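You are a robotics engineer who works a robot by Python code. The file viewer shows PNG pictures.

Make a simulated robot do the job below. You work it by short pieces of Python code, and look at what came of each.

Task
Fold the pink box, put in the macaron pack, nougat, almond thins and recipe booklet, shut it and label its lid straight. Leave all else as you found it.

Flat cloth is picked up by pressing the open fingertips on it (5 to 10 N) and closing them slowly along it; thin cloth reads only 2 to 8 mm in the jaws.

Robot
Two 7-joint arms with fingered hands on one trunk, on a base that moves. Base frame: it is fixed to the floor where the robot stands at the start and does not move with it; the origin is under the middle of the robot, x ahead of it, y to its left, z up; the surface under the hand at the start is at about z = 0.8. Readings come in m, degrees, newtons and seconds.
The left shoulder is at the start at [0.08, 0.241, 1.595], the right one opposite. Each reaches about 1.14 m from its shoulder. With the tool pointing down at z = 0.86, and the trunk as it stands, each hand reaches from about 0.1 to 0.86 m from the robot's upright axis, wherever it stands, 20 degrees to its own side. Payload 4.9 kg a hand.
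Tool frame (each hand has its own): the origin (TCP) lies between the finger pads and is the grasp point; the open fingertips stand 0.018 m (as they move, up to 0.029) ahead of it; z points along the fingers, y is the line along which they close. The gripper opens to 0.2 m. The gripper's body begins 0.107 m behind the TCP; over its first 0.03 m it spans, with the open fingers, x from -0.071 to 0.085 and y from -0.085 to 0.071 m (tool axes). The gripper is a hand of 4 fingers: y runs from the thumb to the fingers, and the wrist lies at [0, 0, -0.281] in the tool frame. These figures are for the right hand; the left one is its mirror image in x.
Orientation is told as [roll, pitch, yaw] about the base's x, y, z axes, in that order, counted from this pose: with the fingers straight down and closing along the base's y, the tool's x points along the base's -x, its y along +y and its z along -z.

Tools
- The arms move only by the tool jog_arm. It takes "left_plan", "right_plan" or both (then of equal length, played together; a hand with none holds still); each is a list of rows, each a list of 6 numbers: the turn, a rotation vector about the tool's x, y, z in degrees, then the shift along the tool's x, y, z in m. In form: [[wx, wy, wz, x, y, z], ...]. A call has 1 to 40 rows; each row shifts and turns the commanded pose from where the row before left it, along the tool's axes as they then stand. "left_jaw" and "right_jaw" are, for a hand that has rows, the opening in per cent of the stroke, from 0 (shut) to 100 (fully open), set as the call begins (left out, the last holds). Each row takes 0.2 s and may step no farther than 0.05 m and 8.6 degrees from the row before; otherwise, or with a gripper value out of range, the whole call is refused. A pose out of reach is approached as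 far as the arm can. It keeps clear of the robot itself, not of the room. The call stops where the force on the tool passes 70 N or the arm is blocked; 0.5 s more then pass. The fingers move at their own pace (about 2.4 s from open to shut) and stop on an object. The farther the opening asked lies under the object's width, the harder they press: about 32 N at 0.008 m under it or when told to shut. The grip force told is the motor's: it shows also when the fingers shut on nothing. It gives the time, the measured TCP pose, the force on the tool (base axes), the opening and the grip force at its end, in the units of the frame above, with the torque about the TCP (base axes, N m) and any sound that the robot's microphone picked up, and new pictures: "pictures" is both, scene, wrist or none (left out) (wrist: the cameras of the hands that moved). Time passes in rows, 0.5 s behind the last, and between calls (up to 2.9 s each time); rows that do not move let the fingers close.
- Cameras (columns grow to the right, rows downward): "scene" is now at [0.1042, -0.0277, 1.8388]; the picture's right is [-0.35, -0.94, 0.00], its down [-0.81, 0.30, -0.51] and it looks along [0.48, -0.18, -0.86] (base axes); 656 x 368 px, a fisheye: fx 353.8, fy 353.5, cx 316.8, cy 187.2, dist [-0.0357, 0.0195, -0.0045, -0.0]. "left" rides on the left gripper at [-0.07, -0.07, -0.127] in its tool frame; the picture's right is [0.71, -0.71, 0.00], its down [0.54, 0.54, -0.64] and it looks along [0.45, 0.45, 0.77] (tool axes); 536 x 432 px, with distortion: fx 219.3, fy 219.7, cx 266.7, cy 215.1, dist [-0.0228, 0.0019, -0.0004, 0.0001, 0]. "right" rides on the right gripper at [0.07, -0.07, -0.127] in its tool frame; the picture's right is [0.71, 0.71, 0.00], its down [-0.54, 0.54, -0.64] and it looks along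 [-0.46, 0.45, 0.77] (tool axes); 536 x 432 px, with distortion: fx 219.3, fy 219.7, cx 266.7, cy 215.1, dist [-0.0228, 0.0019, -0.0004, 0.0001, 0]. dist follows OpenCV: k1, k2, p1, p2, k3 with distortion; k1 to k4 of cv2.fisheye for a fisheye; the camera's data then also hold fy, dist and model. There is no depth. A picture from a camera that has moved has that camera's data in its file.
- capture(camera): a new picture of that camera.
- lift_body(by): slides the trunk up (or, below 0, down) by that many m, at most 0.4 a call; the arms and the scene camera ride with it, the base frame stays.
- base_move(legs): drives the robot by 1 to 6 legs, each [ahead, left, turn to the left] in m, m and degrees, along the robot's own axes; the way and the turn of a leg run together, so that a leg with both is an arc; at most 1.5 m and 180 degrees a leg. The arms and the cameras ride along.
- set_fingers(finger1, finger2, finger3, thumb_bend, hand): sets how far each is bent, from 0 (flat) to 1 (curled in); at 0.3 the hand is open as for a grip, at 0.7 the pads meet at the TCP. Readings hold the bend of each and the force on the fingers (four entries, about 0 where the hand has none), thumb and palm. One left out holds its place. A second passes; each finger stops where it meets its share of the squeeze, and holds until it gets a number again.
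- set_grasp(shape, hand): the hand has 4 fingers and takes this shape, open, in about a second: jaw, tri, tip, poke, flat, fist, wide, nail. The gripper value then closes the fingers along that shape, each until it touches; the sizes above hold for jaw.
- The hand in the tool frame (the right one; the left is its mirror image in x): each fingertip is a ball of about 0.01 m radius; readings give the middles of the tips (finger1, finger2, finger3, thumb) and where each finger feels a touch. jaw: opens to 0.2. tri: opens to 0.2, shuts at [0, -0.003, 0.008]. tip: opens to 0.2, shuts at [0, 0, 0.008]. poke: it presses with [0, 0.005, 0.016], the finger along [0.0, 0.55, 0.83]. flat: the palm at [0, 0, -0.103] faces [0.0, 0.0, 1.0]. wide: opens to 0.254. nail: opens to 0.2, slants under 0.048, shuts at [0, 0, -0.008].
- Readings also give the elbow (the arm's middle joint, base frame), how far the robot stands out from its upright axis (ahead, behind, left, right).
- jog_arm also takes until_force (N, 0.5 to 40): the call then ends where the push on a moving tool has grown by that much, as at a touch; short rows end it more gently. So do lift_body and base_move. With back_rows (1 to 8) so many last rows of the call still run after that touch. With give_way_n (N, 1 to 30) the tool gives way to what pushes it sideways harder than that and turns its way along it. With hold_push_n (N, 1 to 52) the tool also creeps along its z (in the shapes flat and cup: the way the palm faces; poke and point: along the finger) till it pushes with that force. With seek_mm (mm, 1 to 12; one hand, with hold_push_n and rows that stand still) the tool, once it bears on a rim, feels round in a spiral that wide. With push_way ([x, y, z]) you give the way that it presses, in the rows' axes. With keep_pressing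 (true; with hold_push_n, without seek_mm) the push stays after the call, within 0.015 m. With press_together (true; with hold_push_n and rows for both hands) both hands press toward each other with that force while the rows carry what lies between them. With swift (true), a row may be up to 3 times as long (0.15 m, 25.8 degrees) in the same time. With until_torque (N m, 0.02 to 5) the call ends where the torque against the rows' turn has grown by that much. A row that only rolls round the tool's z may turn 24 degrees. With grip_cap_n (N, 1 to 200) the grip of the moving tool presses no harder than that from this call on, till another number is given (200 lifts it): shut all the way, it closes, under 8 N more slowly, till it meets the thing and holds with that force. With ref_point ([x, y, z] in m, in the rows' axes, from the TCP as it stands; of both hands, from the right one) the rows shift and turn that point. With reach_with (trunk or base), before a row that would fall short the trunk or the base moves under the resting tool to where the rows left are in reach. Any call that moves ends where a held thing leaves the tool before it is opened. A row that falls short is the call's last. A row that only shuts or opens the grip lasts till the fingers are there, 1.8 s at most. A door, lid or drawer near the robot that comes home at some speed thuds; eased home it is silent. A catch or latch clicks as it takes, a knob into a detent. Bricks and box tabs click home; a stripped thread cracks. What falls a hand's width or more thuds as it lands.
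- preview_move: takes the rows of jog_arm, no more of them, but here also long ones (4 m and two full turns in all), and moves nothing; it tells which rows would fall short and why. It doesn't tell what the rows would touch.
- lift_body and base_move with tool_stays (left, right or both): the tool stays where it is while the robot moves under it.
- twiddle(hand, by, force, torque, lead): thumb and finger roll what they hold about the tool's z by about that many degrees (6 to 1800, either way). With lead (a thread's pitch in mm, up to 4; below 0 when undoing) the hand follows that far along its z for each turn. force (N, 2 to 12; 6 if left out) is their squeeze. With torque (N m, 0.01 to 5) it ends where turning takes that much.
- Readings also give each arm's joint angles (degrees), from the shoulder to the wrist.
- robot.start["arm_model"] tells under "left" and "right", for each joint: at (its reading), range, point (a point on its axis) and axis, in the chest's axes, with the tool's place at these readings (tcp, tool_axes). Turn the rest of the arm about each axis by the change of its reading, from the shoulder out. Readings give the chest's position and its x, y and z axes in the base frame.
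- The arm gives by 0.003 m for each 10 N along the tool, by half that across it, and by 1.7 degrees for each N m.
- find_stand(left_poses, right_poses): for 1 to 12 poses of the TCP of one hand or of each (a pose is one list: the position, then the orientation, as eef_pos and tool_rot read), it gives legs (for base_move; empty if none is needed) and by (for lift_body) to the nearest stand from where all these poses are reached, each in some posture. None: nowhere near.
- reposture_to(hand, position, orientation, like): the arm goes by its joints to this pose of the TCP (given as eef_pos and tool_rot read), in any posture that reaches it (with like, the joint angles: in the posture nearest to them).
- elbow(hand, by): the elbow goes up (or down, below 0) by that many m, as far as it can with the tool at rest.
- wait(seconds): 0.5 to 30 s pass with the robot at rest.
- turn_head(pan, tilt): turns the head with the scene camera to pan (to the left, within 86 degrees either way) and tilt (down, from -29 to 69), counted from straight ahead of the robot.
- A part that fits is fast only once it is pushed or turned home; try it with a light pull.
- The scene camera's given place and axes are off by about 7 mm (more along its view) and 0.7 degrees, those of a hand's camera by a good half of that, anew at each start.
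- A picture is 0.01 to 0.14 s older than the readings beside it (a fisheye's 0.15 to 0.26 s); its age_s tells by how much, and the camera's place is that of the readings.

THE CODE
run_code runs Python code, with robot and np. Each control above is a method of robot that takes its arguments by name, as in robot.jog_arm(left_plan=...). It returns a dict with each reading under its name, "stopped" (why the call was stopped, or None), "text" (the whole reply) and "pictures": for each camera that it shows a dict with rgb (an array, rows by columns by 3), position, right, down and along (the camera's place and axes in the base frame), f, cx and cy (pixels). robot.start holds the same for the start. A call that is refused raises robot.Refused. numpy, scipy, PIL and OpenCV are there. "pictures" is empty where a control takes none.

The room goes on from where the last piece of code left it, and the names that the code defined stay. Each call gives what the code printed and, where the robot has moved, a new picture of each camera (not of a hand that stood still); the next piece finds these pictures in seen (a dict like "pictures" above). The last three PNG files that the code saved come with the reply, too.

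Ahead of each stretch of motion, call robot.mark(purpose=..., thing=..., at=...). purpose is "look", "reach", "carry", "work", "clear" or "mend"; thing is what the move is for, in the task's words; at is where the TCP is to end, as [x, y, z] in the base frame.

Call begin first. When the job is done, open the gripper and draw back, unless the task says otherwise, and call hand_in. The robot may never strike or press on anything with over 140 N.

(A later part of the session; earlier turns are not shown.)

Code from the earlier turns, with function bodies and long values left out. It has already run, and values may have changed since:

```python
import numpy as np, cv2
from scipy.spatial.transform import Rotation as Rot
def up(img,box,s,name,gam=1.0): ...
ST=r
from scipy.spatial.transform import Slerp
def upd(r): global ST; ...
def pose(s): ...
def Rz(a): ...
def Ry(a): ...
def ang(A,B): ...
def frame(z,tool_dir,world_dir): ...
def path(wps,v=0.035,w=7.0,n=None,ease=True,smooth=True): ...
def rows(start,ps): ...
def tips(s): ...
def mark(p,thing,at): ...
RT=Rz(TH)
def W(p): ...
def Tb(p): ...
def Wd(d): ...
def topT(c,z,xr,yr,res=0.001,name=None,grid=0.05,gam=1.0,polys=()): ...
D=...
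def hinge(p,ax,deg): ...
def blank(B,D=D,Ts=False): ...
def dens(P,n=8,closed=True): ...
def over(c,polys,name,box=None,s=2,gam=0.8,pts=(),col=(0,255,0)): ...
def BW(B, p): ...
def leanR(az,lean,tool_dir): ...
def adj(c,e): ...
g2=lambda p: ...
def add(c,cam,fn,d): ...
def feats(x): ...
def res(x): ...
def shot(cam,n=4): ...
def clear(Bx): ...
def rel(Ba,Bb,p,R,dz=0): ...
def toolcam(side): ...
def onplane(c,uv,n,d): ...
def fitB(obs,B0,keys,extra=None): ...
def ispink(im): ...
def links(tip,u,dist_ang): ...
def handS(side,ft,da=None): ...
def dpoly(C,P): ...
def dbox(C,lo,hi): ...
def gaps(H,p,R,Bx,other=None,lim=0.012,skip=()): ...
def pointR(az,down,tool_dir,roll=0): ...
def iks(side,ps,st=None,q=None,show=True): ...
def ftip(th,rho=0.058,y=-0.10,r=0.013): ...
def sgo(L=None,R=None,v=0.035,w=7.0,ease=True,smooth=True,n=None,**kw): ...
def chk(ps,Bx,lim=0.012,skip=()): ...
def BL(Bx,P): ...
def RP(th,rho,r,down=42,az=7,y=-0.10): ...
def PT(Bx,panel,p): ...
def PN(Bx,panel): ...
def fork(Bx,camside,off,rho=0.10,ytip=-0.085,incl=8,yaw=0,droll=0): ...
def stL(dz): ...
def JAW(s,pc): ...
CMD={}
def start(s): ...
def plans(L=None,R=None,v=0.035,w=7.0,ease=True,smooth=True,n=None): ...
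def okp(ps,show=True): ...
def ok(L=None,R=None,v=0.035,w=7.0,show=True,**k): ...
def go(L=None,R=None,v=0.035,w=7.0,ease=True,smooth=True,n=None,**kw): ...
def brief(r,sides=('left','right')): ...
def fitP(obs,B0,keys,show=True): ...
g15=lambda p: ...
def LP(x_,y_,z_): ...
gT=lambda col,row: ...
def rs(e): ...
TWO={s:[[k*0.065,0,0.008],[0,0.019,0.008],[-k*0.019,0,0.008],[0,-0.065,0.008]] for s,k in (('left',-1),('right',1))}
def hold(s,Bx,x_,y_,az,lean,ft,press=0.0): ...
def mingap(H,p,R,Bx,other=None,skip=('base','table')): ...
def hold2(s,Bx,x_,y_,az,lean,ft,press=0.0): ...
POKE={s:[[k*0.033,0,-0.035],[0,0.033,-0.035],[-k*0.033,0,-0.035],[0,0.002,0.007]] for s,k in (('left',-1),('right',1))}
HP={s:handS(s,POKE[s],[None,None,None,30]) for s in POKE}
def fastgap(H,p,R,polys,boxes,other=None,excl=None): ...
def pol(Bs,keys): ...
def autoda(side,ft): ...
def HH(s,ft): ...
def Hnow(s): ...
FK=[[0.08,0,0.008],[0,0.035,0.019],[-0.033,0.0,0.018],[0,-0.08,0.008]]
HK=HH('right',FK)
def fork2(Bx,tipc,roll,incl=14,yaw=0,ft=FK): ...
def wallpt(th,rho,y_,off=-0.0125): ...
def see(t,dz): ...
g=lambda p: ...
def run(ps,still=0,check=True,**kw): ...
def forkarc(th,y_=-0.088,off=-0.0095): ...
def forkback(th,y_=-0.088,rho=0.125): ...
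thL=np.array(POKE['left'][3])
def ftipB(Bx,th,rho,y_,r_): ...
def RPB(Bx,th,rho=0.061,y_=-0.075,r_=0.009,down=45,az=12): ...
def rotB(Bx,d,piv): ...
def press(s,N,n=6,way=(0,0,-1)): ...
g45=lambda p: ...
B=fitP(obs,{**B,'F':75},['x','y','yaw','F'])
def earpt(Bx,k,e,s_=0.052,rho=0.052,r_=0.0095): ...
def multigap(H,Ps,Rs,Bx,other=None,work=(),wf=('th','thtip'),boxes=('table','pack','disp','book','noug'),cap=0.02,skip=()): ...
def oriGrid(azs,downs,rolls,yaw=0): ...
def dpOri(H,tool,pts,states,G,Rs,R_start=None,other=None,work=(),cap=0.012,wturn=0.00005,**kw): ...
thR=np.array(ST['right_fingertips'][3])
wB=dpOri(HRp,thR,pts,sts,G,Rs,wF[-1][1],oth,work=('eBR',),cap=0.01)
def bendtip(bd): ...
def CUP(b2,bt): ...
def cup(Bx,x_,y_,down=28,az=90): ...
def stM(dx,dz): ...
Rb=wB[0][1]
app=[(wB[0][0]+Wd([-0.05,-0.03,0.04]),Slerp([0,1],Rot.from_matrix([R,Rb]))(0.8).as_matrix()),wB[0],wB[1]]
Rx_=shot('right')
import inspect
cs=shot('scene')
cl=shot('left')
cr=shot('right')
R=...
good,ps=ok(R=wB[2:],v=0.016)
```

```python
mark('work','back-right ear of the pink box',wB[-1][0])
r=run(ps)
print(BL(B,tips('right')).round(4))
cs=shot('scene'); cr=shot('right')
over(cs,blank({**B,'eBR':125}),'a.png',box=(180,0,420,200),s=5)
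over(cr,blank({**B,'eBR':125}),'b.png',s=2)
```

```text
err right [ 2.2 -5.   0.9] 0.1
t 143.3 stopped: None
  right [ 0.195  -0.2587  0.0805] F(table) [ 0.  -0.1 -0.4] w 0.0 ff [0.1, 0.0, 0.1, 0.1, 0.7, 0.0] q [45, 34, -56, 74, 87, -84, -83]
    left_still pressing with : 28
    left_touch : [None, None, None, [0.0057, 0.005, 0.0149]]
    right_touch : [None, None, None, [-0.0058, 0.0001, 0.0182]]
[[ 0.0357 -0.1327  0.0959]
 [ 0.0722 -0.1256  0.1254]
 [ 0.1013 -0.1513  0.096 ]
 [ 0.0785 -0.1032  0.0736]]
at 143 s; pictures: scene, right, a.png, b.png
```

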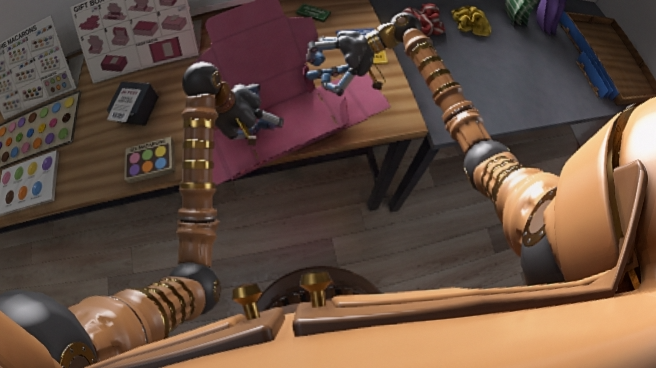

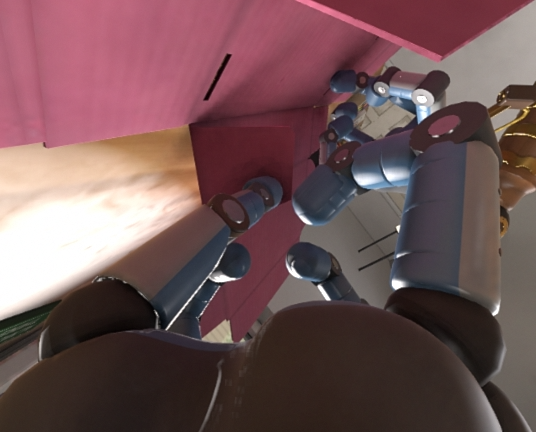

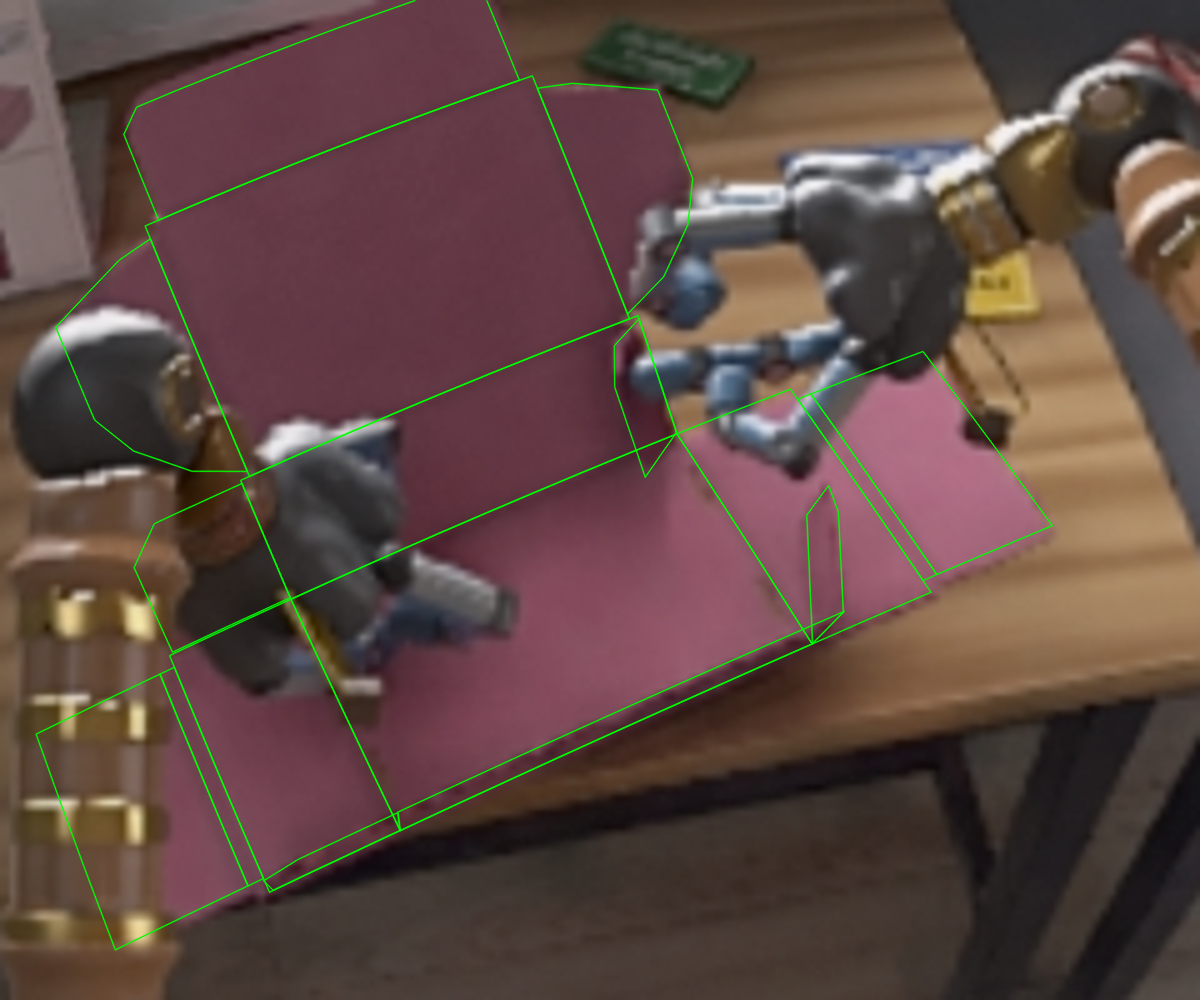

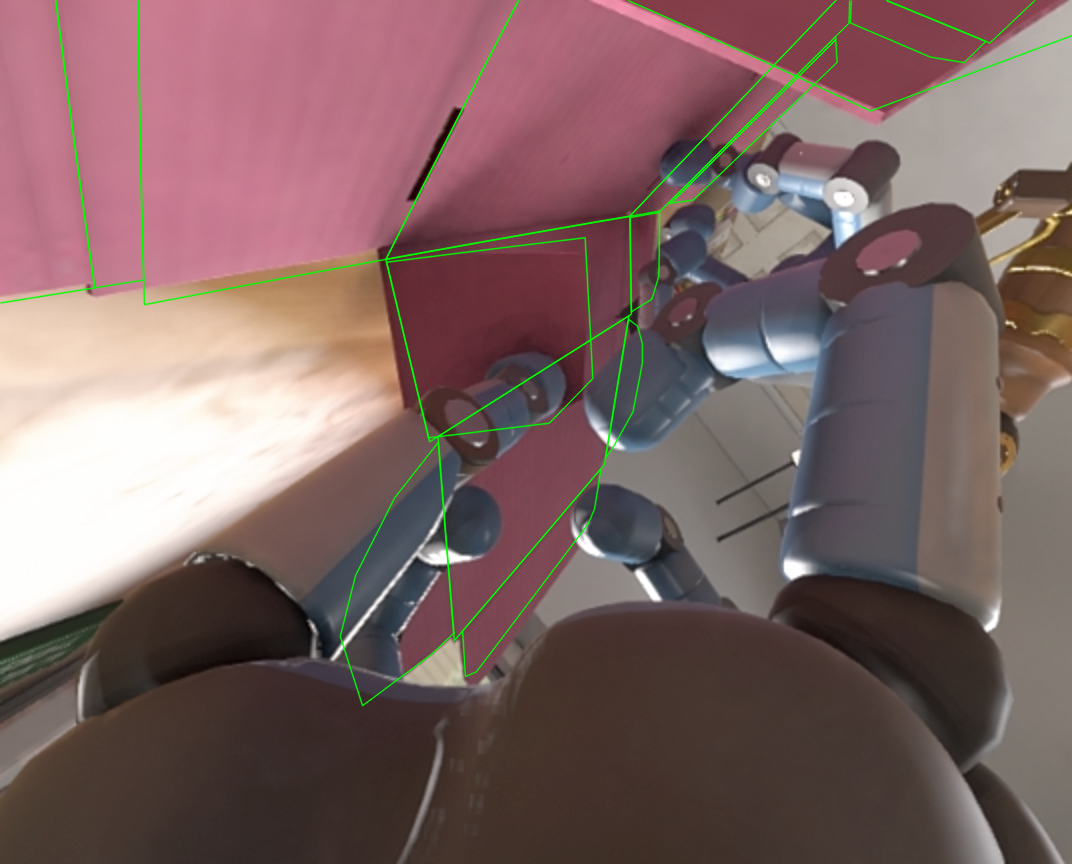

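```python
B['eBR']=61
H=HH('right',CUP(0.3,0.05))
for n_,c_,r_ in zip(*H):
    if n_[:2] in('f2','f3','th'): print(n_,c_.round(3),r_)
for dn in (24,28):
  for y_ in (-0.105,-0.095,-0.085):
    p,R=cup(B,0.008,y_,dn)
    print(dn,y_,BL(B,p).round(3),gaps(HH('right',CUP(0.405,0.34)),p,R,{**B,'F':90,'B':90},lim=0.006))
```

```text
f2 [ 0.     0.059 -0.11 ] 0.0135
f2 [ 0.     0.065 -0.099] 0.0135
f2 [ 0.     0.071 -0.088] 0.0135
f2 [ 0.     0.077 -0.077] 0.0135
f2 [ 0.     0.082 -0.066] 0.0135
f2 [ 0.     0.088 -0.055] 0.012
f2 [ 0.     0.093 -0.046] 0.012
f2 [ 0.     0.098 -0.037] 0.012
f2 [ 0.     0.103 -0.028] 0.012
f2 [ 0.     0.108 -0.019] 0.012
f2 [ 0.     0.108 -0.01 ] 0.012
f2 [ 0.     0.109 -0.001] 0.012
f2tip [0.    0.11  0.008] 0.012
f3 [-0.059  0.    -0.11 ] 0.0135
f3 [-0.056  0.    -0.098] 0.0135
f3 [-0.054  0.    -0.086] 0.0135
f3 [-0.051  0.    -0.074] 0.0135
f3 [-0.049  0.    -0.061] 0.0135
f3 [-0.046  0.    -0.049] 0.012
f3 [-0.044  0.    -0.039] 0.012
f3 [-0.042  0.    -0.029] 0.012
f3 [-0.04   0.    -0.019] 0.012
f3 [-0.038  0.    -0.008] 0.012
f3 [-0.036  0.     0.   ] 0.012
f3 [-0.034  0.     0.009] 0.012
f3tip [-0.032  0.     0.018] 0.012
th [ 0.    -0.059 -0.11 ] 0.0135
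th [ 0.    -0.068 -0.102] 0.0135
th [ 0.    -0.077 -0.093] 0.0135
th [ 0.    -0.086 -0.085] 0.0135
th [ 0.    -0.096 -0.077] 0.0135
th [ 0.    -0.105 -0.068] 0.012
th [ 0.    -0.109 -0.059] 0.012
th [ 0.    -0.114 -0.05 ] 0.012
th [ 0.    -0.118 -0.04 ] 0.012
th [ 0.    -0.122 -0.031] 0.012
th [ 0.    -0.127 -0.023] 0.012
th [ 0.    -0.132 -0.016] 0.012
thtip [ 0.    -0.136 -0.008] 0.012
24 -0.105 [ 0.006 -0.108  0.047] {'base:f3': -1, 'base:f3tip': -3, 'F:th': 0, 'F:thtip': 0, 'B:f2': -4, 'B:f2tip': -5, 'eFR:th': 1, 'eBR:f2': -2, 'eBR:f3': 0, 'oR:f3': 1, 'table:f3': 2, 'table:f3tip': 0}
24 -0.095 [ 0.005 -0.098  0.047] {'base:f3': -1, 'base:f3tip': -3, 'F:th': 0, 'F:thtip': 0, 'B:f2': -4, 'B:f2tip': -5, 'eFR:th': 0, 'eBR:f2': -1, 'eBR:f3': 0, 'oR:f3': 3, 'table:f3': 2, 'table:f3tip': 0}
24 -0.085 [ 0.005 -0.088  0.047] {'base:f3': -1, 'base:f3tip': -3, 'F:th': -2, 'F:thtip': 1, 'B:f2': -4, 'B:f2tip': -5, 'eFR:th': -2, 'eBR:f2': 1, 'eBR:f3': -1, 'oR:f3': 5, 'wR:f2': 5, 'table:f3': 2, 'table:f3tip': 0}
28 -0.105 [ 0.006 -0.106  0.047] {'base:f3': 0, 'base:f3tip': -3, 'F:th': 0, 'F:thtip': 0, 'B:f2': -4, 'B:f2tip': -5, 'eFR:th': 0, 'eBR:f2': -2, 'eBR:f3': -1, 'oR:f3': 2, 'table:f3': 3, 'table:f3tip': 0}
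28 -0.095 [ 0.006 -0.096  0.047] {'base:f3': 0, 'base:f3tip': -3, 'F:th': -1, 'F:thtip': 0, 'B:f2': -4, 'B:f2tip': -5, 'eFR:th': -1, 'eBR:f2': 0, 'eBR:f3': -1, 'oR:f3': 5, 'wR:f2': 4, 'table:f3': 3, 'table:f3tip': 0}
28 -0.085 [ 0.005 -0.086  0.047] {'base:f3': 0, 'base:f3tip': -3, 'F:th': -2, 'F:thtip': 0, 'B:f2': -4, 'B:f2tip': -5, 'lid:f2': 5, 'eFR:th': -2, 'eBR:f2': 2, 'eBR:f3': -1, 'wR:f2': -2, 'table:f3': 3, 'table:f3tip': 0}
at 143 s; pictures: none, as the robot has not moved
```

```python
F3=np.array([-0.0322,0.0025,0.018])
def cupP(Bx,x_,y_,z_,down=28,az=90,roll=0):
    z=Wd(Rz(Bx['yaw']+az)@[np.cos(np.radians(down)),0,-np.sin(np.radians(down))])
    R_=frame(z,(0,1),Wd(Rz(Bx['yaw'])@[1,0,0]))@Rz(roll); return (BW(Bx,[x_,y_,z_])-R_@F3,R_)
HL=(Hnow('left'),*pose('left'))
res=[]
for b2 in (0.25,0.3):
  H=HH('right',CUP(b2,0.2))
  for roll in (10,15,20,25,30):
    for x_ in (-0.005,0.0,0.005,0.01):
      for dn in (20,24,28):
        for z_ in (0.016,0.022,0.03):
          Ps=[];Rs=[]
          for k in np.linspace(0,1,9):
              p,R=cupP(B,x_,-0.09-0.10*k,z_+0.02*k,dn,90,roll); Ps.append(p);Rs.append(R)
          g=multigap(H,np.array(Ps),np.array(Rs),B,HL).min()
          res.append((round(g*1000,1),b2,roll,x_,dn,z_))
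res.sort(reverse=True)
for r_ in res[:25]: print(r_)
print([r_ for r_ in res if r_[1]==0.3][:8])
```

```text
(np.float64(4.5), 0.25, 25, 0.01, 20, 0.03)
(np.float64(3.1), 0.25, 25, 0.01, 24, 0.03)
(np.float64(3.1), 0.25, 20, 0.01, 24, 0.016)
(np.float64(2.9), 0.25, 20, 0.01, 20, 0.022)
(np.float64(2.8), 0.3, 20, 0.01, 20, 0.016)
(np.float64(2.6), 0.25, 20, 0.01, 28, 0.016)
(np.float64(2.0), 0.25, 20, 0.01, 20, 0.016)
(np.float64(2.0), 0.25, 20, 0.005, 20, 0.016)
(np.float64(1.8), 0.3, 25, 0.01, 28, 0.022)
(np.float64(1.6), 0.25, 25, 0.01, 28, 0.03)
(np.float64(1.4), 0.3, 30, 0.01, 28, 0.03)
(np.float64(1.3), 0.3, 25, 0.01, 20, 0.03)
(np.float64(1.3), 0.3, 20, 0.01, 24, 0.016)
(np.float64(1.1), 0.25, 25, 0.01, 28, 0.022)
(np.float64(1.1), 0.25, 25, 0.005, 28, 0.022)
(np.float64(1.1), 0.25, 20, 0.01, 24, 0.022)
(np.float64(1.0), 0.25, 20, 0.005, 24, 0.016)
(np.float64(0.7), 0.3, 25, 0.01, 24, 0.022)
(np.float64(0.7), 0.3, 25, 0.005, 24, 0.022)
(np.float64(0.7), 0.25, 25, 0.005, 20, 0.03)
(np.float64(0.3), 0.25, 30, 0.01, 28, 0.03)
(np.float64(0.3), 0.25, 30, 0.005, 28, 0.03)
(np.float64(0.2), 0.25, 30, 0.0, 28, 0.03)
(np.float64(-0.1), 0.3, 30, 0.01, 24, 0.03)
(np.float64(-0.1), 0.3, 30, 0.005, 24, 0.03)
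[(np.float64(2.8), 0.3, 20, 0.01, 20, 0.016), (np.float64(1.8), 0.3, 25, 0.01, 28, 0.022), (np.float64(1.4), 0.3, 30, 0.01, 28, 0.03), (np.float64(1.3), 0.3, 25, 0.01, 20, 0.03), (np.float64(1.3), 0.3, 20, 0.01, 24, 0.016), (np.float64(0.7), 0.3, 25, 0.01, 24, 0.022), (np.float64(0.7), 0.3, 25, 0.005, 24, 0.022), (np.float64(-0.1), 0.3, 30, 0.01, 24, 0.03)]
at 143 s; pictures: none, as the robot has not moved
```

```python
from scipy.optimize import differential_evolution
def entry(v,k):
    x_,y_,z_,dn,az,roll,dx,dz=v
    return cupP(B,x_+dx*k,y_-0.09*k,z_+dz*k,dn,az,roll)
def cost(v,H):
    P_=[entry(v,k) for k in np.linspace(0,1,7)]
    g=multigap(H,np.array([p for p,_ in P_]),np.array([R for _,R in P_]),B,None,boxes=('table','book','noug')).min()
    return -g+0.00003*abs(v[5])+0.00005*abs(v[4]-90)
out={}
for b2 in (0.2,0.28):
    H=HH('right',CUP(b2,0.15))
    s=differential_evolution(cost,[(-0.01,0.03),(-0.098,-0.085),(0.016,0.04),(18,32),(75,105),(0,35),(-0.03,0.03),(0,0.04)],args=(H,),maxiter=25,popsize=8,seed=1,polish=False)
    out[b2]=s.x; print(b2,s.x.round(4),s.fun)
    for k in (0,0.2,0.4,0.6): print(k,gaps(H,*entry(s.x,k),B,lim=0.012))
```

```text
0.2 [ 0.0259 -0.0972  0.0392 30.6654 75.1449 30.9816 -0.0294  0.0387] -0.01832779502347457
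0 {}
0.2 {}
0.4 {}
0.6 {}
0.28 [ 0.0295 -0.0948  0.04   28.5792 75.0332 33.3756 -0.0253  0.0378] -0.016090767345943675
0 {}
0.2 {}
0.4 {}
0.6 {}
at 143 s; pictures: none, as the robot has not moved
```

```python
def ori(Bx,down,az,roll):
    z=Wd(Rz(Bx['yaw']+az)@[np.cos(np.radians(down)),0,-np.sin(np.radians(down))])
    return frame(z,(0,1),Wd(Rz(Bx['yaw'])@[1,0,0]))@Rz(roll)
def entry(v,k,b2):
    x_,y_,z_,dn,az,roll,dx,dz=v; R_=ori(B,dn,az,roll)
    return BW(B,[x_+dx*k,y_-0.09*k,z_+dz*k])-R_@np.array(CUP(b2,0)[1]),R_
def cost(v,H,b2):
    P_=[entry(v,k,b2) for k in np.linspace(0,1,7)]
    g=multigap(H,np.array([p for p,_ in P_]),np.array([R for _,R in P_]),B,None,boxes=('table','book','noug')).min()
    return -g+0.00005*abs(v[5])+0.00005*abs(v[4]-90)+0.00005*abs(v[3]-26)
for b2 in (0.2,0.28):
    H=HH('right',CUP(b2,0.15))
    s=differential_evolution(cost,[(0.11,0.15),(-0.102,-0.095),(0.016,0.04),(14,34),(75,110),(0,35),(-0.03,0.03),(0,0.04)],args=(H,b2),maxiter=30,popsize=8,seed=1,polish=False)
    out[b2]=s.x; print(b2,s.x.round(4),s.fun)
    for k in (0,0.2,0.4,0.6,1): 
        p,R=entry(s.x,k,b2); print(k,BL(B,p+R@F3).round(3),gaps(H,p,R,B,lim=0.014))
```

```text
0.2 [ 0.1478 -0.1014  0.0221 15.677  89.1957 34.8442 -0.0045  0.0321] -0.008604153072655885
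0 [ 0.033 -0.074  0.057] {'B:f2': 9, 'eBR:f2': 9, 'eBR:f3': 9, 'wR:f2': 9, 'table:f2tip': 9}
0.2 [ 0.032 -0.092  0.063] {'wR:f2': 9}
0.4 [ 0.031 -0.11   0.07 ] {}
0.6 [ 0.03  -0.128  0.076] {}
1 [ 0.028 -0.164  0.089] {}
0.28 [ 0.1489 -0.1016  0.0217 15.5541 79.1081 34.8365 -0.0144  0.0357] -0.007395265705242854
0 [ 0.044 -0.062  0.048] {'B:f2': 9, 'eBR:f2': 9, 'eBR:f3': 9, 'table:f2tip': 9}
0.2 [ 0.041 -0.08   0.055] {'eBR:f3': 9}
0.4 [ 0.039 -0.098  0.062] {}
0.6 [ 0.036 -0.116  0.07 ] {}
1 [ 0.03  -0.152  0.084] {}
at 143 s; pictures: none, as the robot has not moved
```

```python
def wallB(H,p,R,Bx,th0):
    nm,C,rad=H; m=np.array([q.startswith('f2') for q in nm]); C=(p+C@R.T)[m]; rr=rad[m]-0.002
    best=th0
    for th in np.arange(th0,110,1.0):
        if (dpoly(C,blank({**Bx,'B':th})['B'])-0.001-rr).min()<0: best=th+1
    return best
b2=0.28; H=HH('right',CUP(b2,0.15))
v=[0.147,-0.100,0.0235,18,84,32,-0.008,0.033]
E0=entry(v,1,b2); E1=entry(v,0,b2)
C0=cupP(B,0.004,-0.088,0.0135,26)
for k in (1,0.8,0.6,0.4,0.2,0): print(k,gaps(H,*entry(v,k,b2),B,HL,lim=0.012))
for p,R in path([E1,C0],v=0.008,w=4,ease=False):
    th=wallB(H,p,R,B,51); Bx={**B,'B':th}
    print(th,BL(B,p+R@F3).round(3),BL(B,p+R@np.array(CUP(b2,0)[1])).round(3),gaps(H,p,R,Bx,HL,lim=0.006))
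for th in (70,80,90):
    P_=blank({**B,'B':th}); C2=HL[1]+HL[0][1]@HL[2].T
    print(th,{k:round(float((dpoly(C2,P_[k])-HL[0][2]).min()),3) for k in ('B','lid','wL','eBL','tuck')})
print(BL(B,pose('right')[0]),BL(B,E0[0]),ang(pose('right')[1],E0[1]))
iks('right',path([pose('right'),E0,E1,C0],0.02,5))
```

```text
1 {}
0.8 {}
0.6 {'eBR:f3': 9}
0.4 {'eBR:f3': 9}
0.2 {'eBR:f3': 9}
0 {'B:f2': 9, 'eBR:f2': 9, 'eBR:f3': 8, 'wR:f2': 9}
51 [ 0.035 -0.072  0.042] [ 0.145 -0.099  0.026] {'B:f2': 6, 'eBR:f2': 6}
51 [ 0.031 -0.074  0.038] [ 0.142 -0.098  0.028] {'B:f2': 2, 'eBR:f2': 2, 'eBR:f3': 5}
51 [ 0.027 -0.076  0.034] [ 0.14  -0.096  0.031] {'B:f2': -1, 'lid:f2': 5, 'eBR:f2': -1, 'eBR:f3': 5, 'wR:f2': 5}
55.0 [ 0.023 -0.078  0.03 ] [ 0.136 -0.095  0.034] {'B:f2': -2, 'lid:f2': 4, 'eBR:f2': -2, 'eBR:f3': 5, 'wR:f2': 5}
60.0 [ 0.019 -0.08   0.027] [ 0.133 -0.093  0.036] {'B:f2': -1, 'lid:f2': 4, 'eBR:f2': -1, 'eBR:f3': 5, 'wR:f2': 4}
65.0 [ 0.015 -0.082  0.023] [ 0.129 -0.091  0.039] {'F:th': 0, 'F:thtip': -3, 'B:f2': -2, 'lid:f2': 4, 'eBR:f2': -2, 'eBR:f3': 6, 'wR:f2': 4}
71.0 [ 0.011 -0.084  0.02 ] [ 0.124 -0.089  0.042] {'F:th': -10, 'F:thtip': -8, 'B:f2': -2, 'lid:f2': 4, 'eFR:th': 1, 'eBR:f2': -2, 'wR:f2': 3}
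77.0 [ 0.008 -0.086  0.017] [ 0.119 -0.086  0.045] {'base:f3': 6, 'base:f3tip': 4, 'F:th': -11, 'F:thtip': 2, 'B:f2': -2, 'lid:f2': 3, 'eFR:th': -7, 'eBR:f2': -2, 'eBR:f3': 6, 'wR:f2': 1}
83.0 [ 0.004 -0.088  0.013] [ 0.114 -0.084  0.047] {'base:f3': 3, 'base:f3tip': 0, 'F:th': -8, 'B:f2': -1, 'lid:f2': 3, 'eFR:th': -8, 'eBR:f2': -1, 'eBR:f3': 6, 'wR:f2': 0, 'table:f3': 5, 'table:f3tip': 3}
70 {'B': 0.009, 'lid': 0.007, 'wL': 0.036, 'eBL': 0.002, 'tuck': 0.1}
80 {'B': -0.002, 'lid': -0.009, 'wL': 0.02, 'eBL': -0.007, 'tuck': 0.077}
90 {'B': -0.01, 'lid': -0.012, 'wL': -0.004, 'eBL': -0.013, 'tuck': 0.053}
[ 0.0769 -0.1099  0.0765] [ 0.0437 -0.1691  0.1122] 116.91969742786468
right ik [ 46.  33. -60.  69.  92. -95.  -5.] err 0.0002
at 143 s; pictures: none, as the robot has not moved
```

```python
b2=0.2; H=HH('right',CUP(b2,0.02))
v=[0.147,-0.101,0.0235,19,86,30,-0.008,0.033]
E0=entry(v,1,b2); E1=entry(v,0,b2)
M0=cupP(B,0.008,-0.084,0.028,24,89,14)
C0=cupP(B,0.004,-0.092,0.0135,26)
for k in (1,0.8,0.6,0.4,0.2,0): print(k,gaps(H,*entry(v,k,b2),B,HL,lim=0.012))
for p,R in path([E1,M0,C0],v=0.007,w=4,ease=False):
    th=wallB(H,p,R,B,51); Bx={**B,'B':th}
    print(th,BL(B,p+R@F3).round(3),BL(B,p+R@np.array(CUP(b2,0)[1])).round(3),gaps(H,p,R,Bx,HL,lim=0.006))
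# retreat
p0,R0_=pose('right')
def tipw(q,R_): return (BW(B,q)-R_@thR,R_)
sl=Slerp([0,1],Rot.from_matrix([R0_,E0[1]]))
ret=[tipw([0.070,-0.135,0.078],R0_),tipw([0.062,-0.175,0.09],sl(0.15).as_matrix()),(E0[0]+Wd(Rz(B['yaw'])@[0,-0.035,0.01]),sl(0.8).as_matrix()),(E0[0]+Wd(Rz(B['yaw'])@[0,-0.03,0.01]),E0[1])]
good,ps=ok(R=ret,v=0.025,w=8)
chk(ps,B,lim=0.01)
for ft in ([[0.0322,0.003,0.018],[0,0.033,0.019],[-0.0322,0.0025,0.018],[0,-0.01,-0.02]],CUP(0.5,0.5),CUP(0.35,0.3),CUP(0.2,0.02)):
    print(gaps(HH('right',ft),*ret[-1],B,HL,lim=0.025))
```

```text
1 {}
0.8 {}
0.6 {}
0.4 {}
0.2 {'wR:f2': 9}
0 {'B:f2': 7, 'eBR:f2': 7, 'eBR:f3': 9, 'wR:f2': 9}
51 [ 0.024 -0.072  0.042] [ 0.143 -0.101  0.026] {'B:f2': 3, 'eBR:f2': 3}
51 [ 0.019 -0.075  0.039] [ 0.14  -0.101  0.029] {'B:f2': 0, 'eBR:f2': 0}
53.0 [ 0.015 -0.078  0.036] [ 0.136 -0.1    0.032] {'B:f2': -1, 'lid:f2': 5, 'eBR:f2': -2, 'wR:f2': 6}
57.0 [ 0.011 -0.081  0.032] [ 0.133 -0.1    0.034] {'B:f2': -2, 'lid:f2': 5, 'eBR:f2': -2, 'wR:f2': 6}
61.0 [ 0.009 -0.083  0.029] [ 0.131 -0.099  0.037] {'B:f2': -2, 'lid:f2': 6, 'eBR:f2': -2, 'wR:f2': 5}
65.0 [ 0.007 -0.086  0.025] [ 0.128 -0.097  0.04 ] {'B:f2': -2, 'lid:f2': 5, 'eBR:f2': -2, 'wR:f2': 4}
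69.0 [ 0.005 -0.088  0.021] [ 0.126 -0.096  0.043] {'F:th': 5, 'B:f2': -1, 'lid:f2': 4, 'eBR:f2': -1, 'wR:f2': 3}
72.0 [ 0.004 -0.09   0.018] [ 0.124 -0.094  0.046] {'base:f3tip': 5, 'F:th': 0, 'B:f2': -1, 'lid:f2': 3, 'eFR:th': 2, 'eBR:f2': -1, 'wR:f2': 1}
75.0 [ 0.004 -0.092  0.013] [ 0.122 -0.092  0.049] {'base:f3': 3, 'base:f3tip': 0, 'F:th': 2, 'B:f2': -1, 'lid:f2': 2, 'eFR:th': 3, 'eBR:f2': -1, 'wR:f2': -1, 'table:f3': 5, 'table:f3tip': 3}
{'right': 18} ['every row is in reach']
0 right {'eBR:f3tip': 7, 'eBR:th': -9}
1 right {'eBR:th': -11, 'eBR:thtip': 5}
2 right {'eBR:th': -7, 'eBR:thtip': -11}
3 right {'eBR:thtip': 3}
{'eBR:f2tip': 9}
{}
{}
{}
at 143 s; pictures: scene
```

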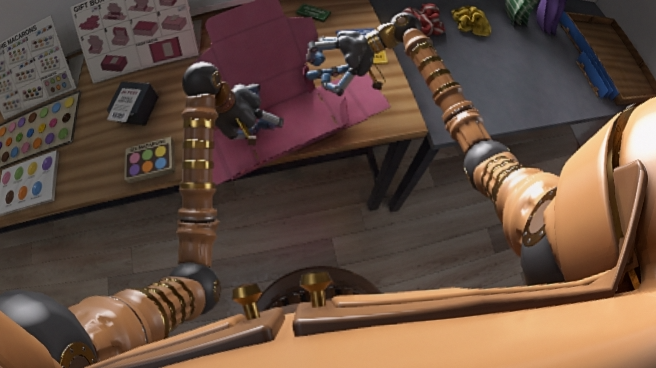

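```python
mark('clear','back-right ear of the pink box',ret[-1][0])
r=run(ps)
mark('reach','front and back walls of the pink box',C0[0])
r=upd(robot.set_grasp(shape='flat',hand='right'))
r=upd(robot.set_fingers(finger2=0.2,thumb_bend=0.02,hand='right'))
brief(r); print(ST['right_fingertips'],ST.get('right_finger bends'))
cs=shot('scene'); cr=shot('right')
over(cs,blank(B),'a.png',box=(180,0,420,200),s=5)
over(cr,blank(B),'b.png',s=2)
```

```text
err right [-0.8  2.  -2. ] 0.4
t 147.5 stopped: None
  right [ 0.1755 -0.352   0.1241] F(table) [ 0.2 -0.7 -0.2] w 0.0 ff [0.0, 0.0, 0.0, 0.1, 0.1, 0.0] q [46, 42, -55, 58, 103, -100, 21]
    left_still pressing with : 28
    left_touch : [None, None, None, [0.0055, 0.0053, 0.0152]]
t 149.7 stopped: None
  left [ 0.0966 -0.0783  0.0177] F(table) [ 1.8  1.1 27.6] w 0.0 ff [0.1, 0.0, 0.1, 0.0, 27.3, 0.1] q [-8, 10, -5, 104, 14, -103, -7]
  right [ 0.1753 -0.3517  0.1245] F(table) [-0.1  0.   0. ] w 0.0399 ff [0.0, 0.0, 0.0, 0.0, 0.1, 0.0] q [46, 42, -55, 58, 103, -100, 21]
    left_still pressing with : 28
    left_touch : [None, None, None, [0.0064, 0.0058, 0.0139]]
[[0.0327, 0.0053, 0.0187], [0.0007, 0.0704, 0.0184], [-0.0325, 0.0042, 0.0187], [0.0006, -0.0384, 0.0181]] None
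at 150 s; pictures: scene, right, a.png, b.png
```

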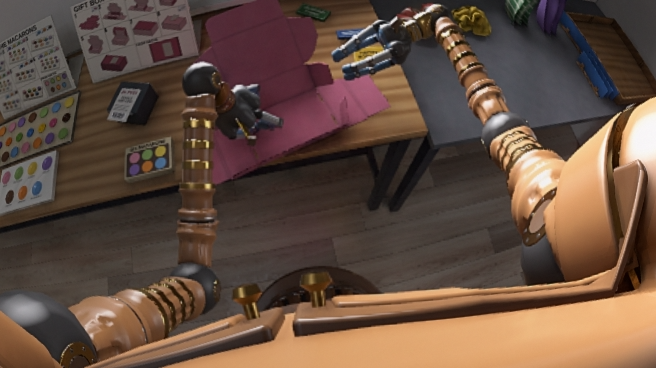

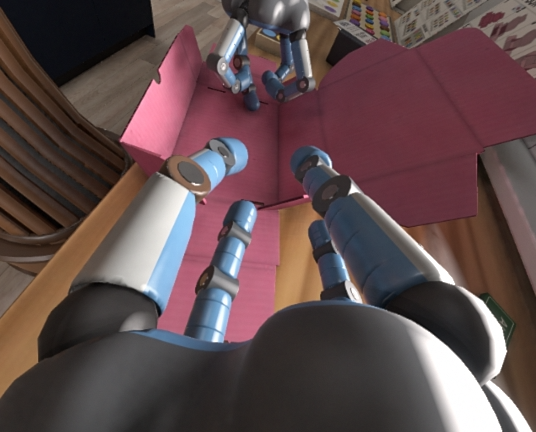

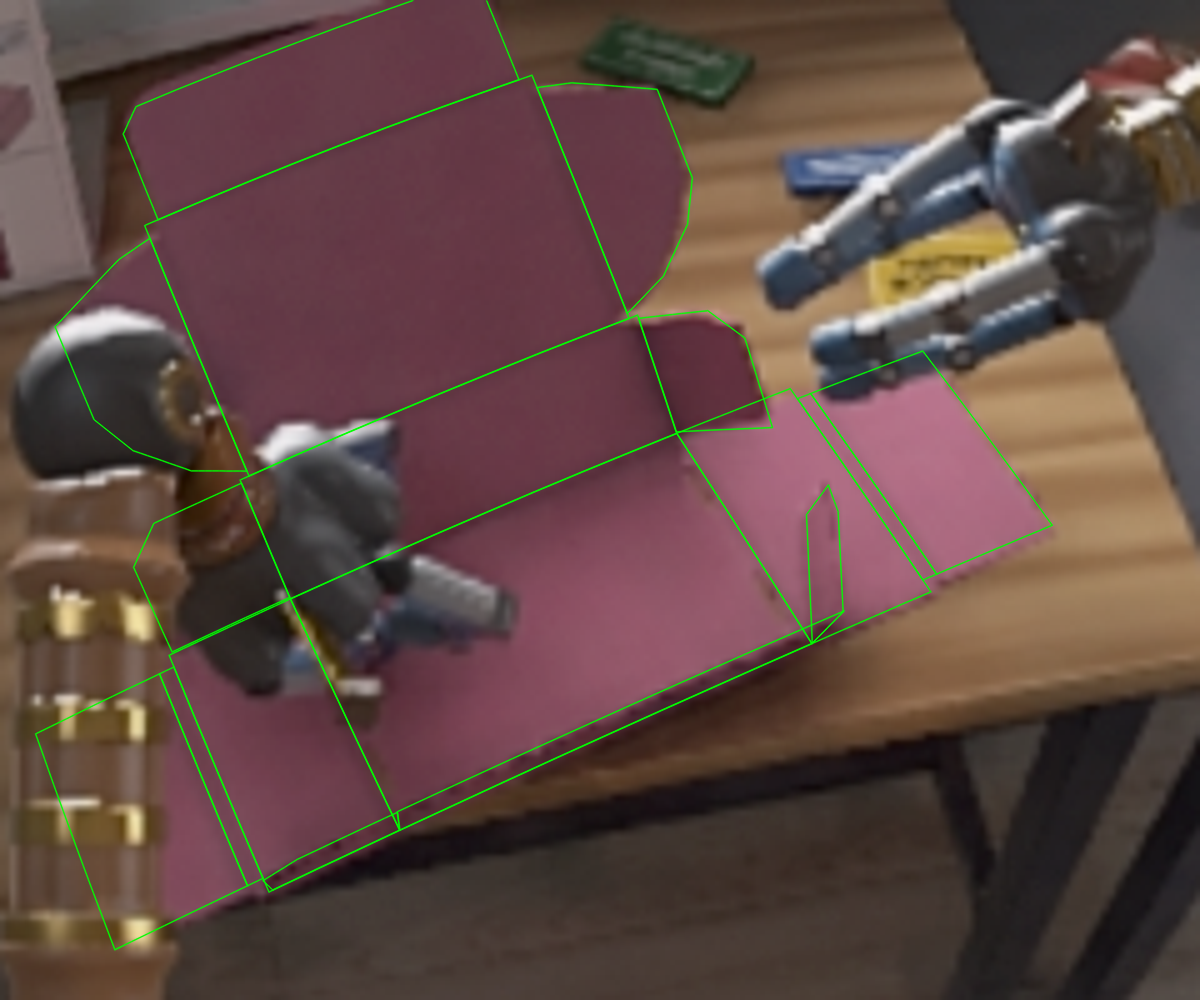

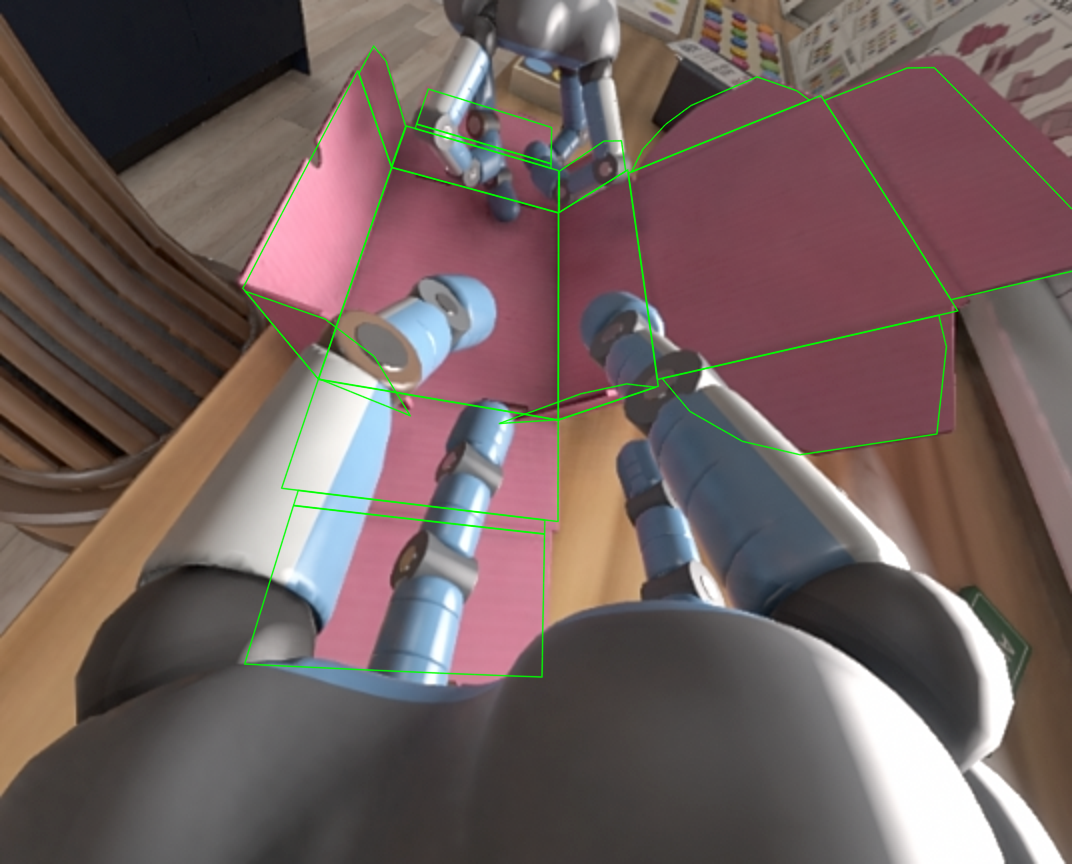

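```python
r=robot.capture(camera='right'); print([k for k in r.keys()])
print(r.get('right_fingertips'))
cr=shot('right')
over(cr,blank(B),'b.png',s=2,pts=list(pose('right')[0]+np.array(CUP(0.2,0.02))@pose('right')[1].T))
```

```text
['stopped', 'text', 'taken', 'pictures']
None
at 150 s; pictures: b.png
```

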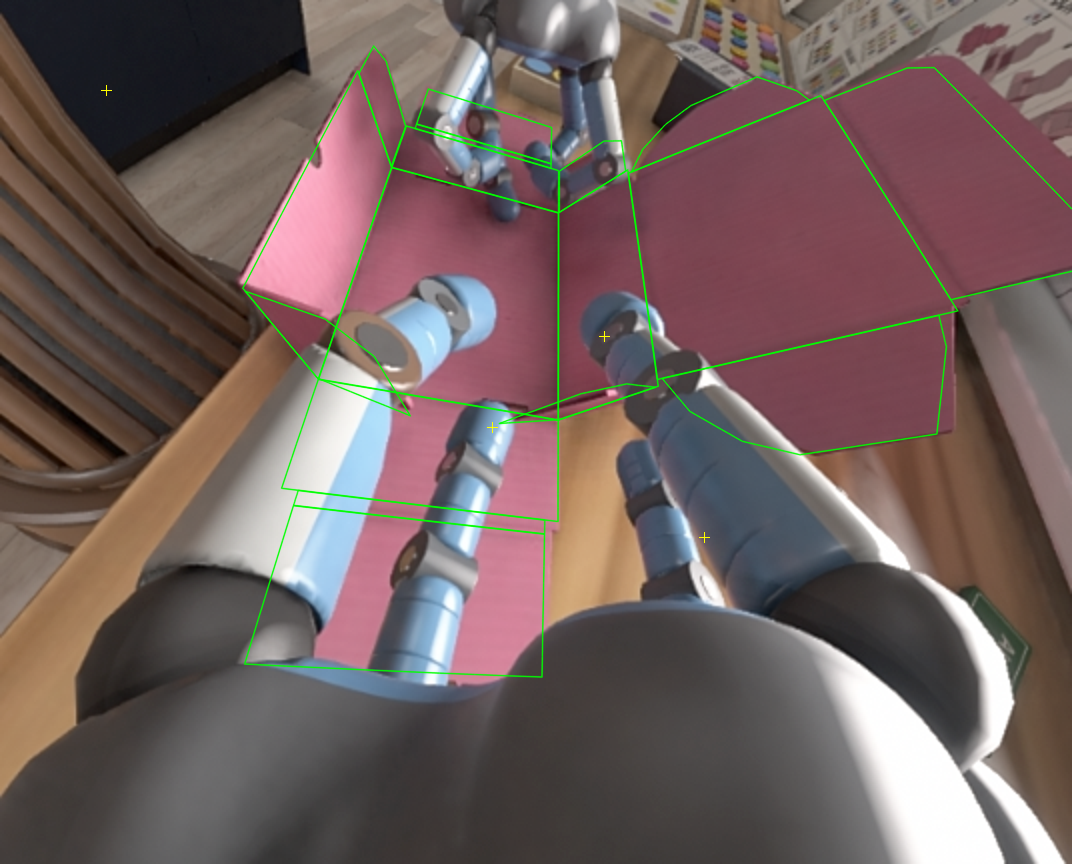

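```python
print({k:v for k,v in ST.items() if k.startswith('right') and ('bend' in k or 'shape' in k or 'finger' in k)})
r=upd(robot.wait(seconds=1.2))
print({k:v for k,v in ST.items() if k.startswith('right') and ('bend' in k or 'shape' in k or 'finger' in k)})
```

```text
{'right_finger_force': 0.0, 'right_shape': 'fingers', 'right_bend': [0.57, 0.44, 0.57, 0.3], 'right_finger forces': [0.0, 0.0, 0.0, 0.0, 0.1, 0.0], 'right_fingertips': [[0.0327, 0.0053, 0.0187], [0.0007, 0.0704, 0.0184], [-0.0325, 0.0042, 0.0187], [0.0006, -0.0384, 0.0181]]}
{'right_finger_force': 0.0, 'right_shape': 'fingers', 'right_bend': [0.57, 0.25, 0.57, 0.12], 'right_finger forces': [0.1, 0.1, 0.0, 0.0, 0.1, 0.0], 'right_fingertips': [[0.0327, 0.0053, 0.0187], [0.0002, 0.1185, 0.0057], [-0.0325, 0.0042, 0.0187], [0.0, -0.1449, -0.013]]}
at 151 s; pictures: scene, right
```

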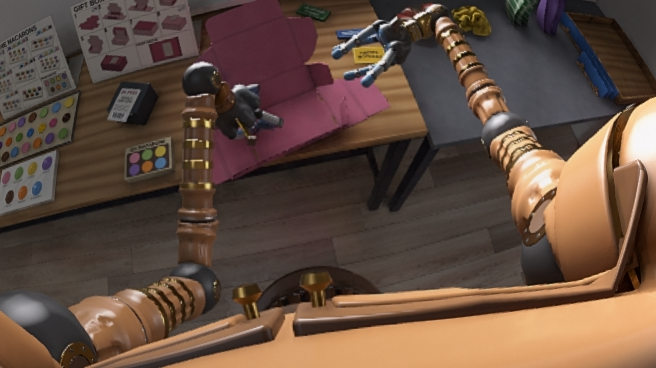

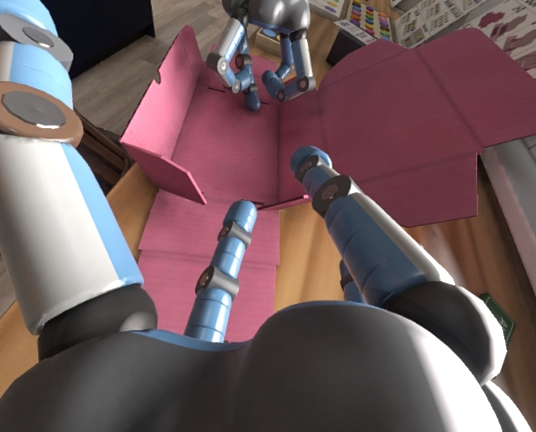

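```python
cr=shot('right'); cs=shot('scene')
over(cr,blank(B),'b.png',box=(100,10,400,290),s=4)
up(cr['rgb'],(100,10,400,290),4,'c.png',gam=0.7)
```

```text
at 151 s; pictures: b.png, c.png
```

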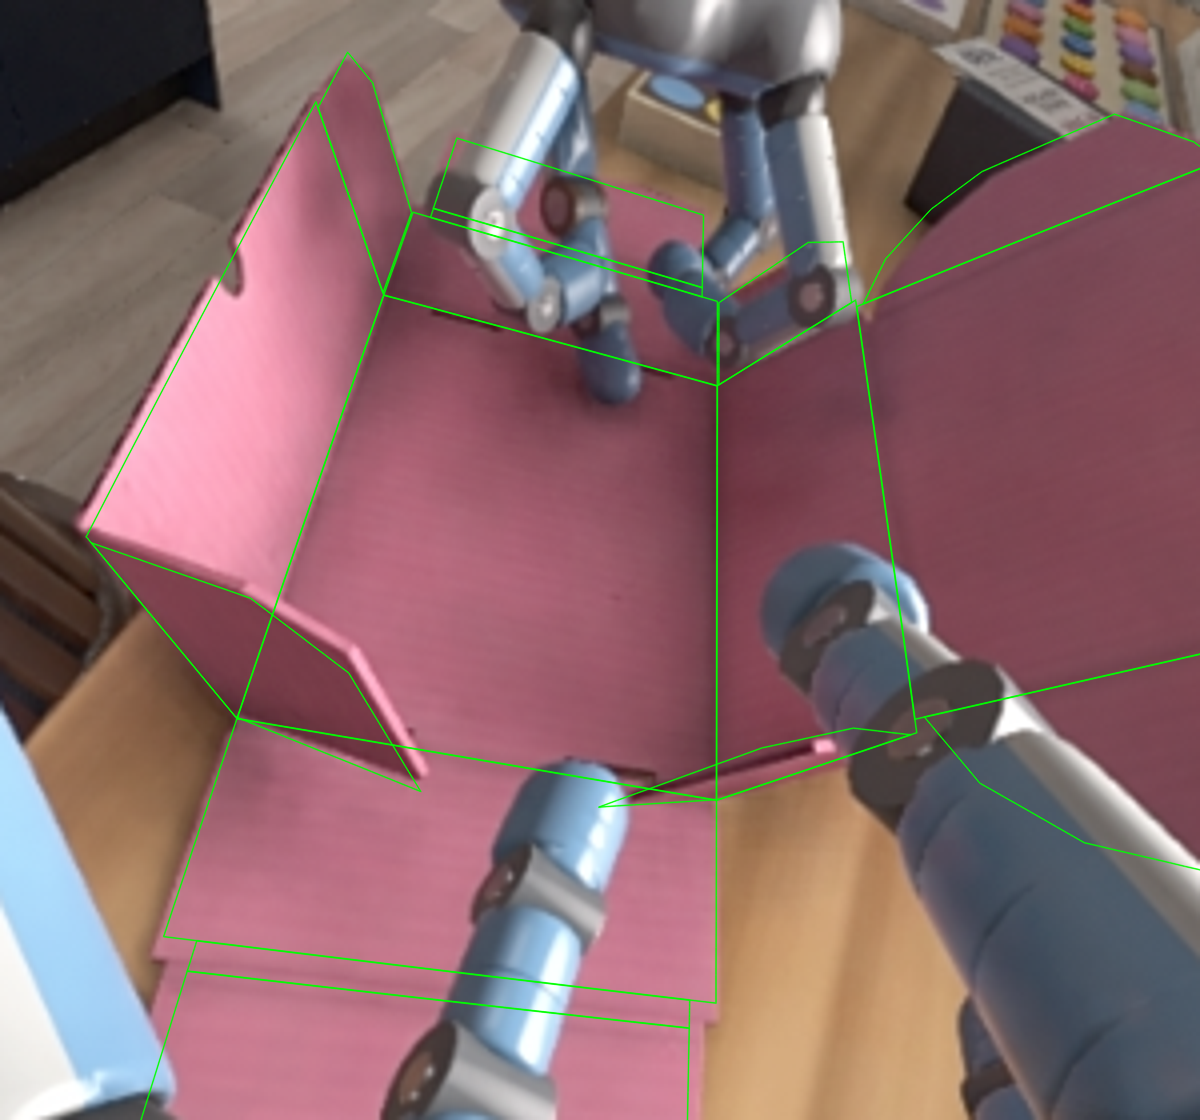

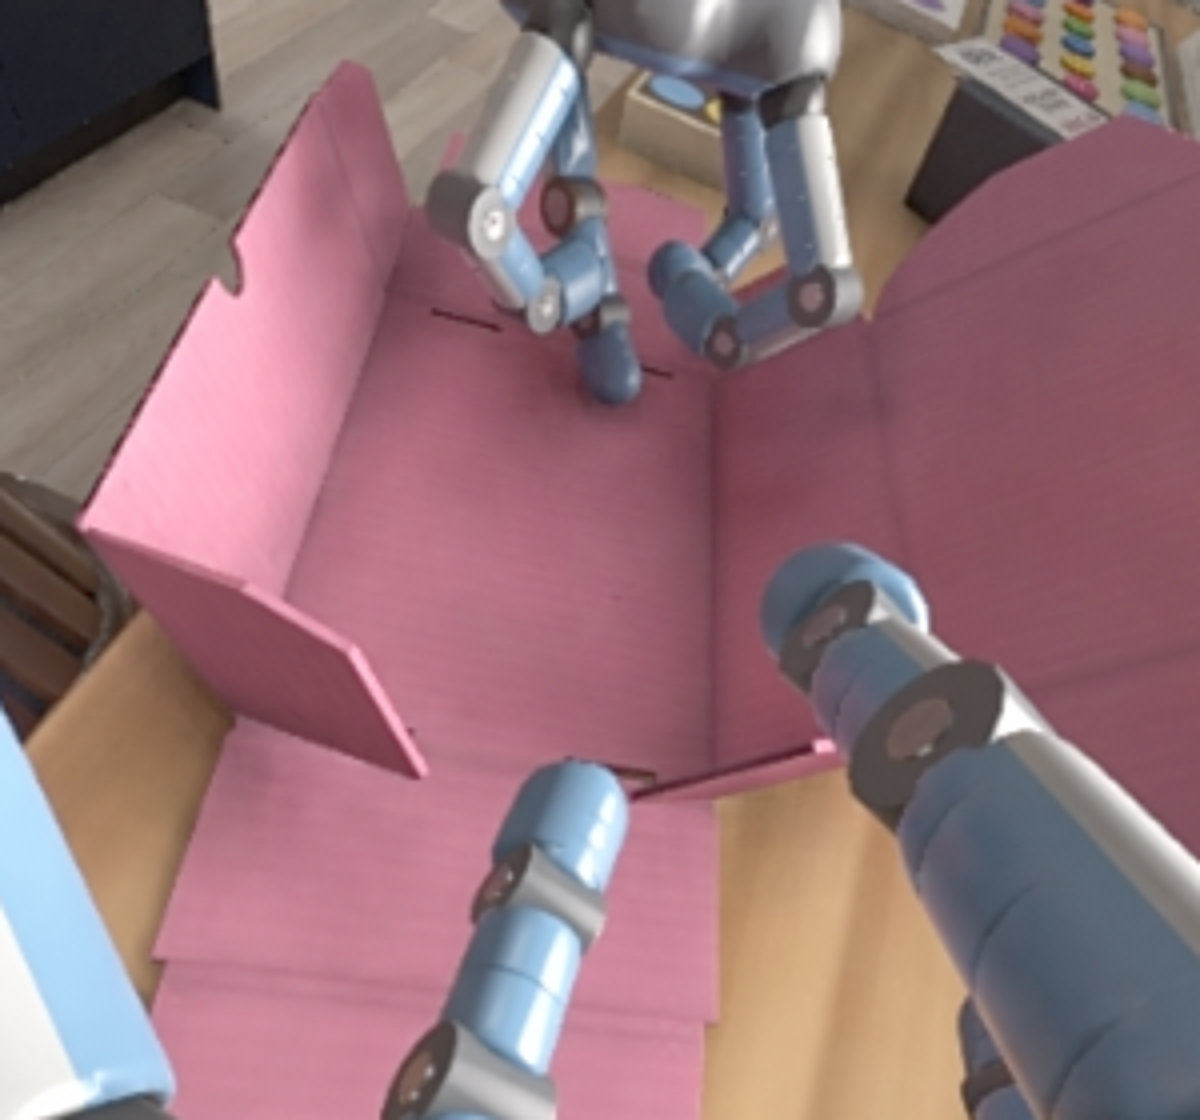

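```python
B.update(B=49.5,eBR=58,eFR=68,F=71)
good,ps=ok(R=[E0,E1],v=0.022,w=6)
chk(ps,B,lim=0.008)
r=run(ps); print(ST['right_fingertips']); print(BL(B,tips('right')).round(4))
cs=shot('scene'); cr=shot('right')
over(cs,blank(B),'a.png',box=(180,0,420,200),s=5)
over(cr,blank(B),'b.png',s=2)
```

```text
{'right': 8} ['every row is in reach']
5 right {'B:f2': 6, 'eBR:f2': 6}
6 right {'B:f2': 0, 'lid:f2': 7, 'eBR:f2': 0, 'wR:f2': 7}
7 right {'B:f2': -3, 'lid:f2': 5, 'eBR:f2': -3, 'wR:f2': 7}
  err right [ 1.5 -1.2  0. ] 0.3
t 153.0 stopped: None
  right [ 0.1552 -0.237   0.0831] F(table) [-0.3 -1.6  0.1] w 0.1487 ff [0.0, 0.0, 0.1, 0.0, 0.0, 0.1] q [42, 35, -57, 65, 99, -91, 24]
    left_still pressing with : 28
    left_touch : [None, None, None, [0.0065, 0.0059, 0.0142]]
[[0.0327, 0.0053, 0.0187], [0.0003, 0.1256, -0.0009], [-0.0325, 0.0042, 0.0187], [0.0002, -0.1504, -0.0183]]
[[ 0.0661 -0.0542  0.0977]
 [ 0.1522 -0.1069  0.0221]
 [ 0.0324 -0.0702  0.0442]
 [-0.0868 -0.0634  0.1541]]
at 153 s; pictures: scene, right, a.png, b.png
```

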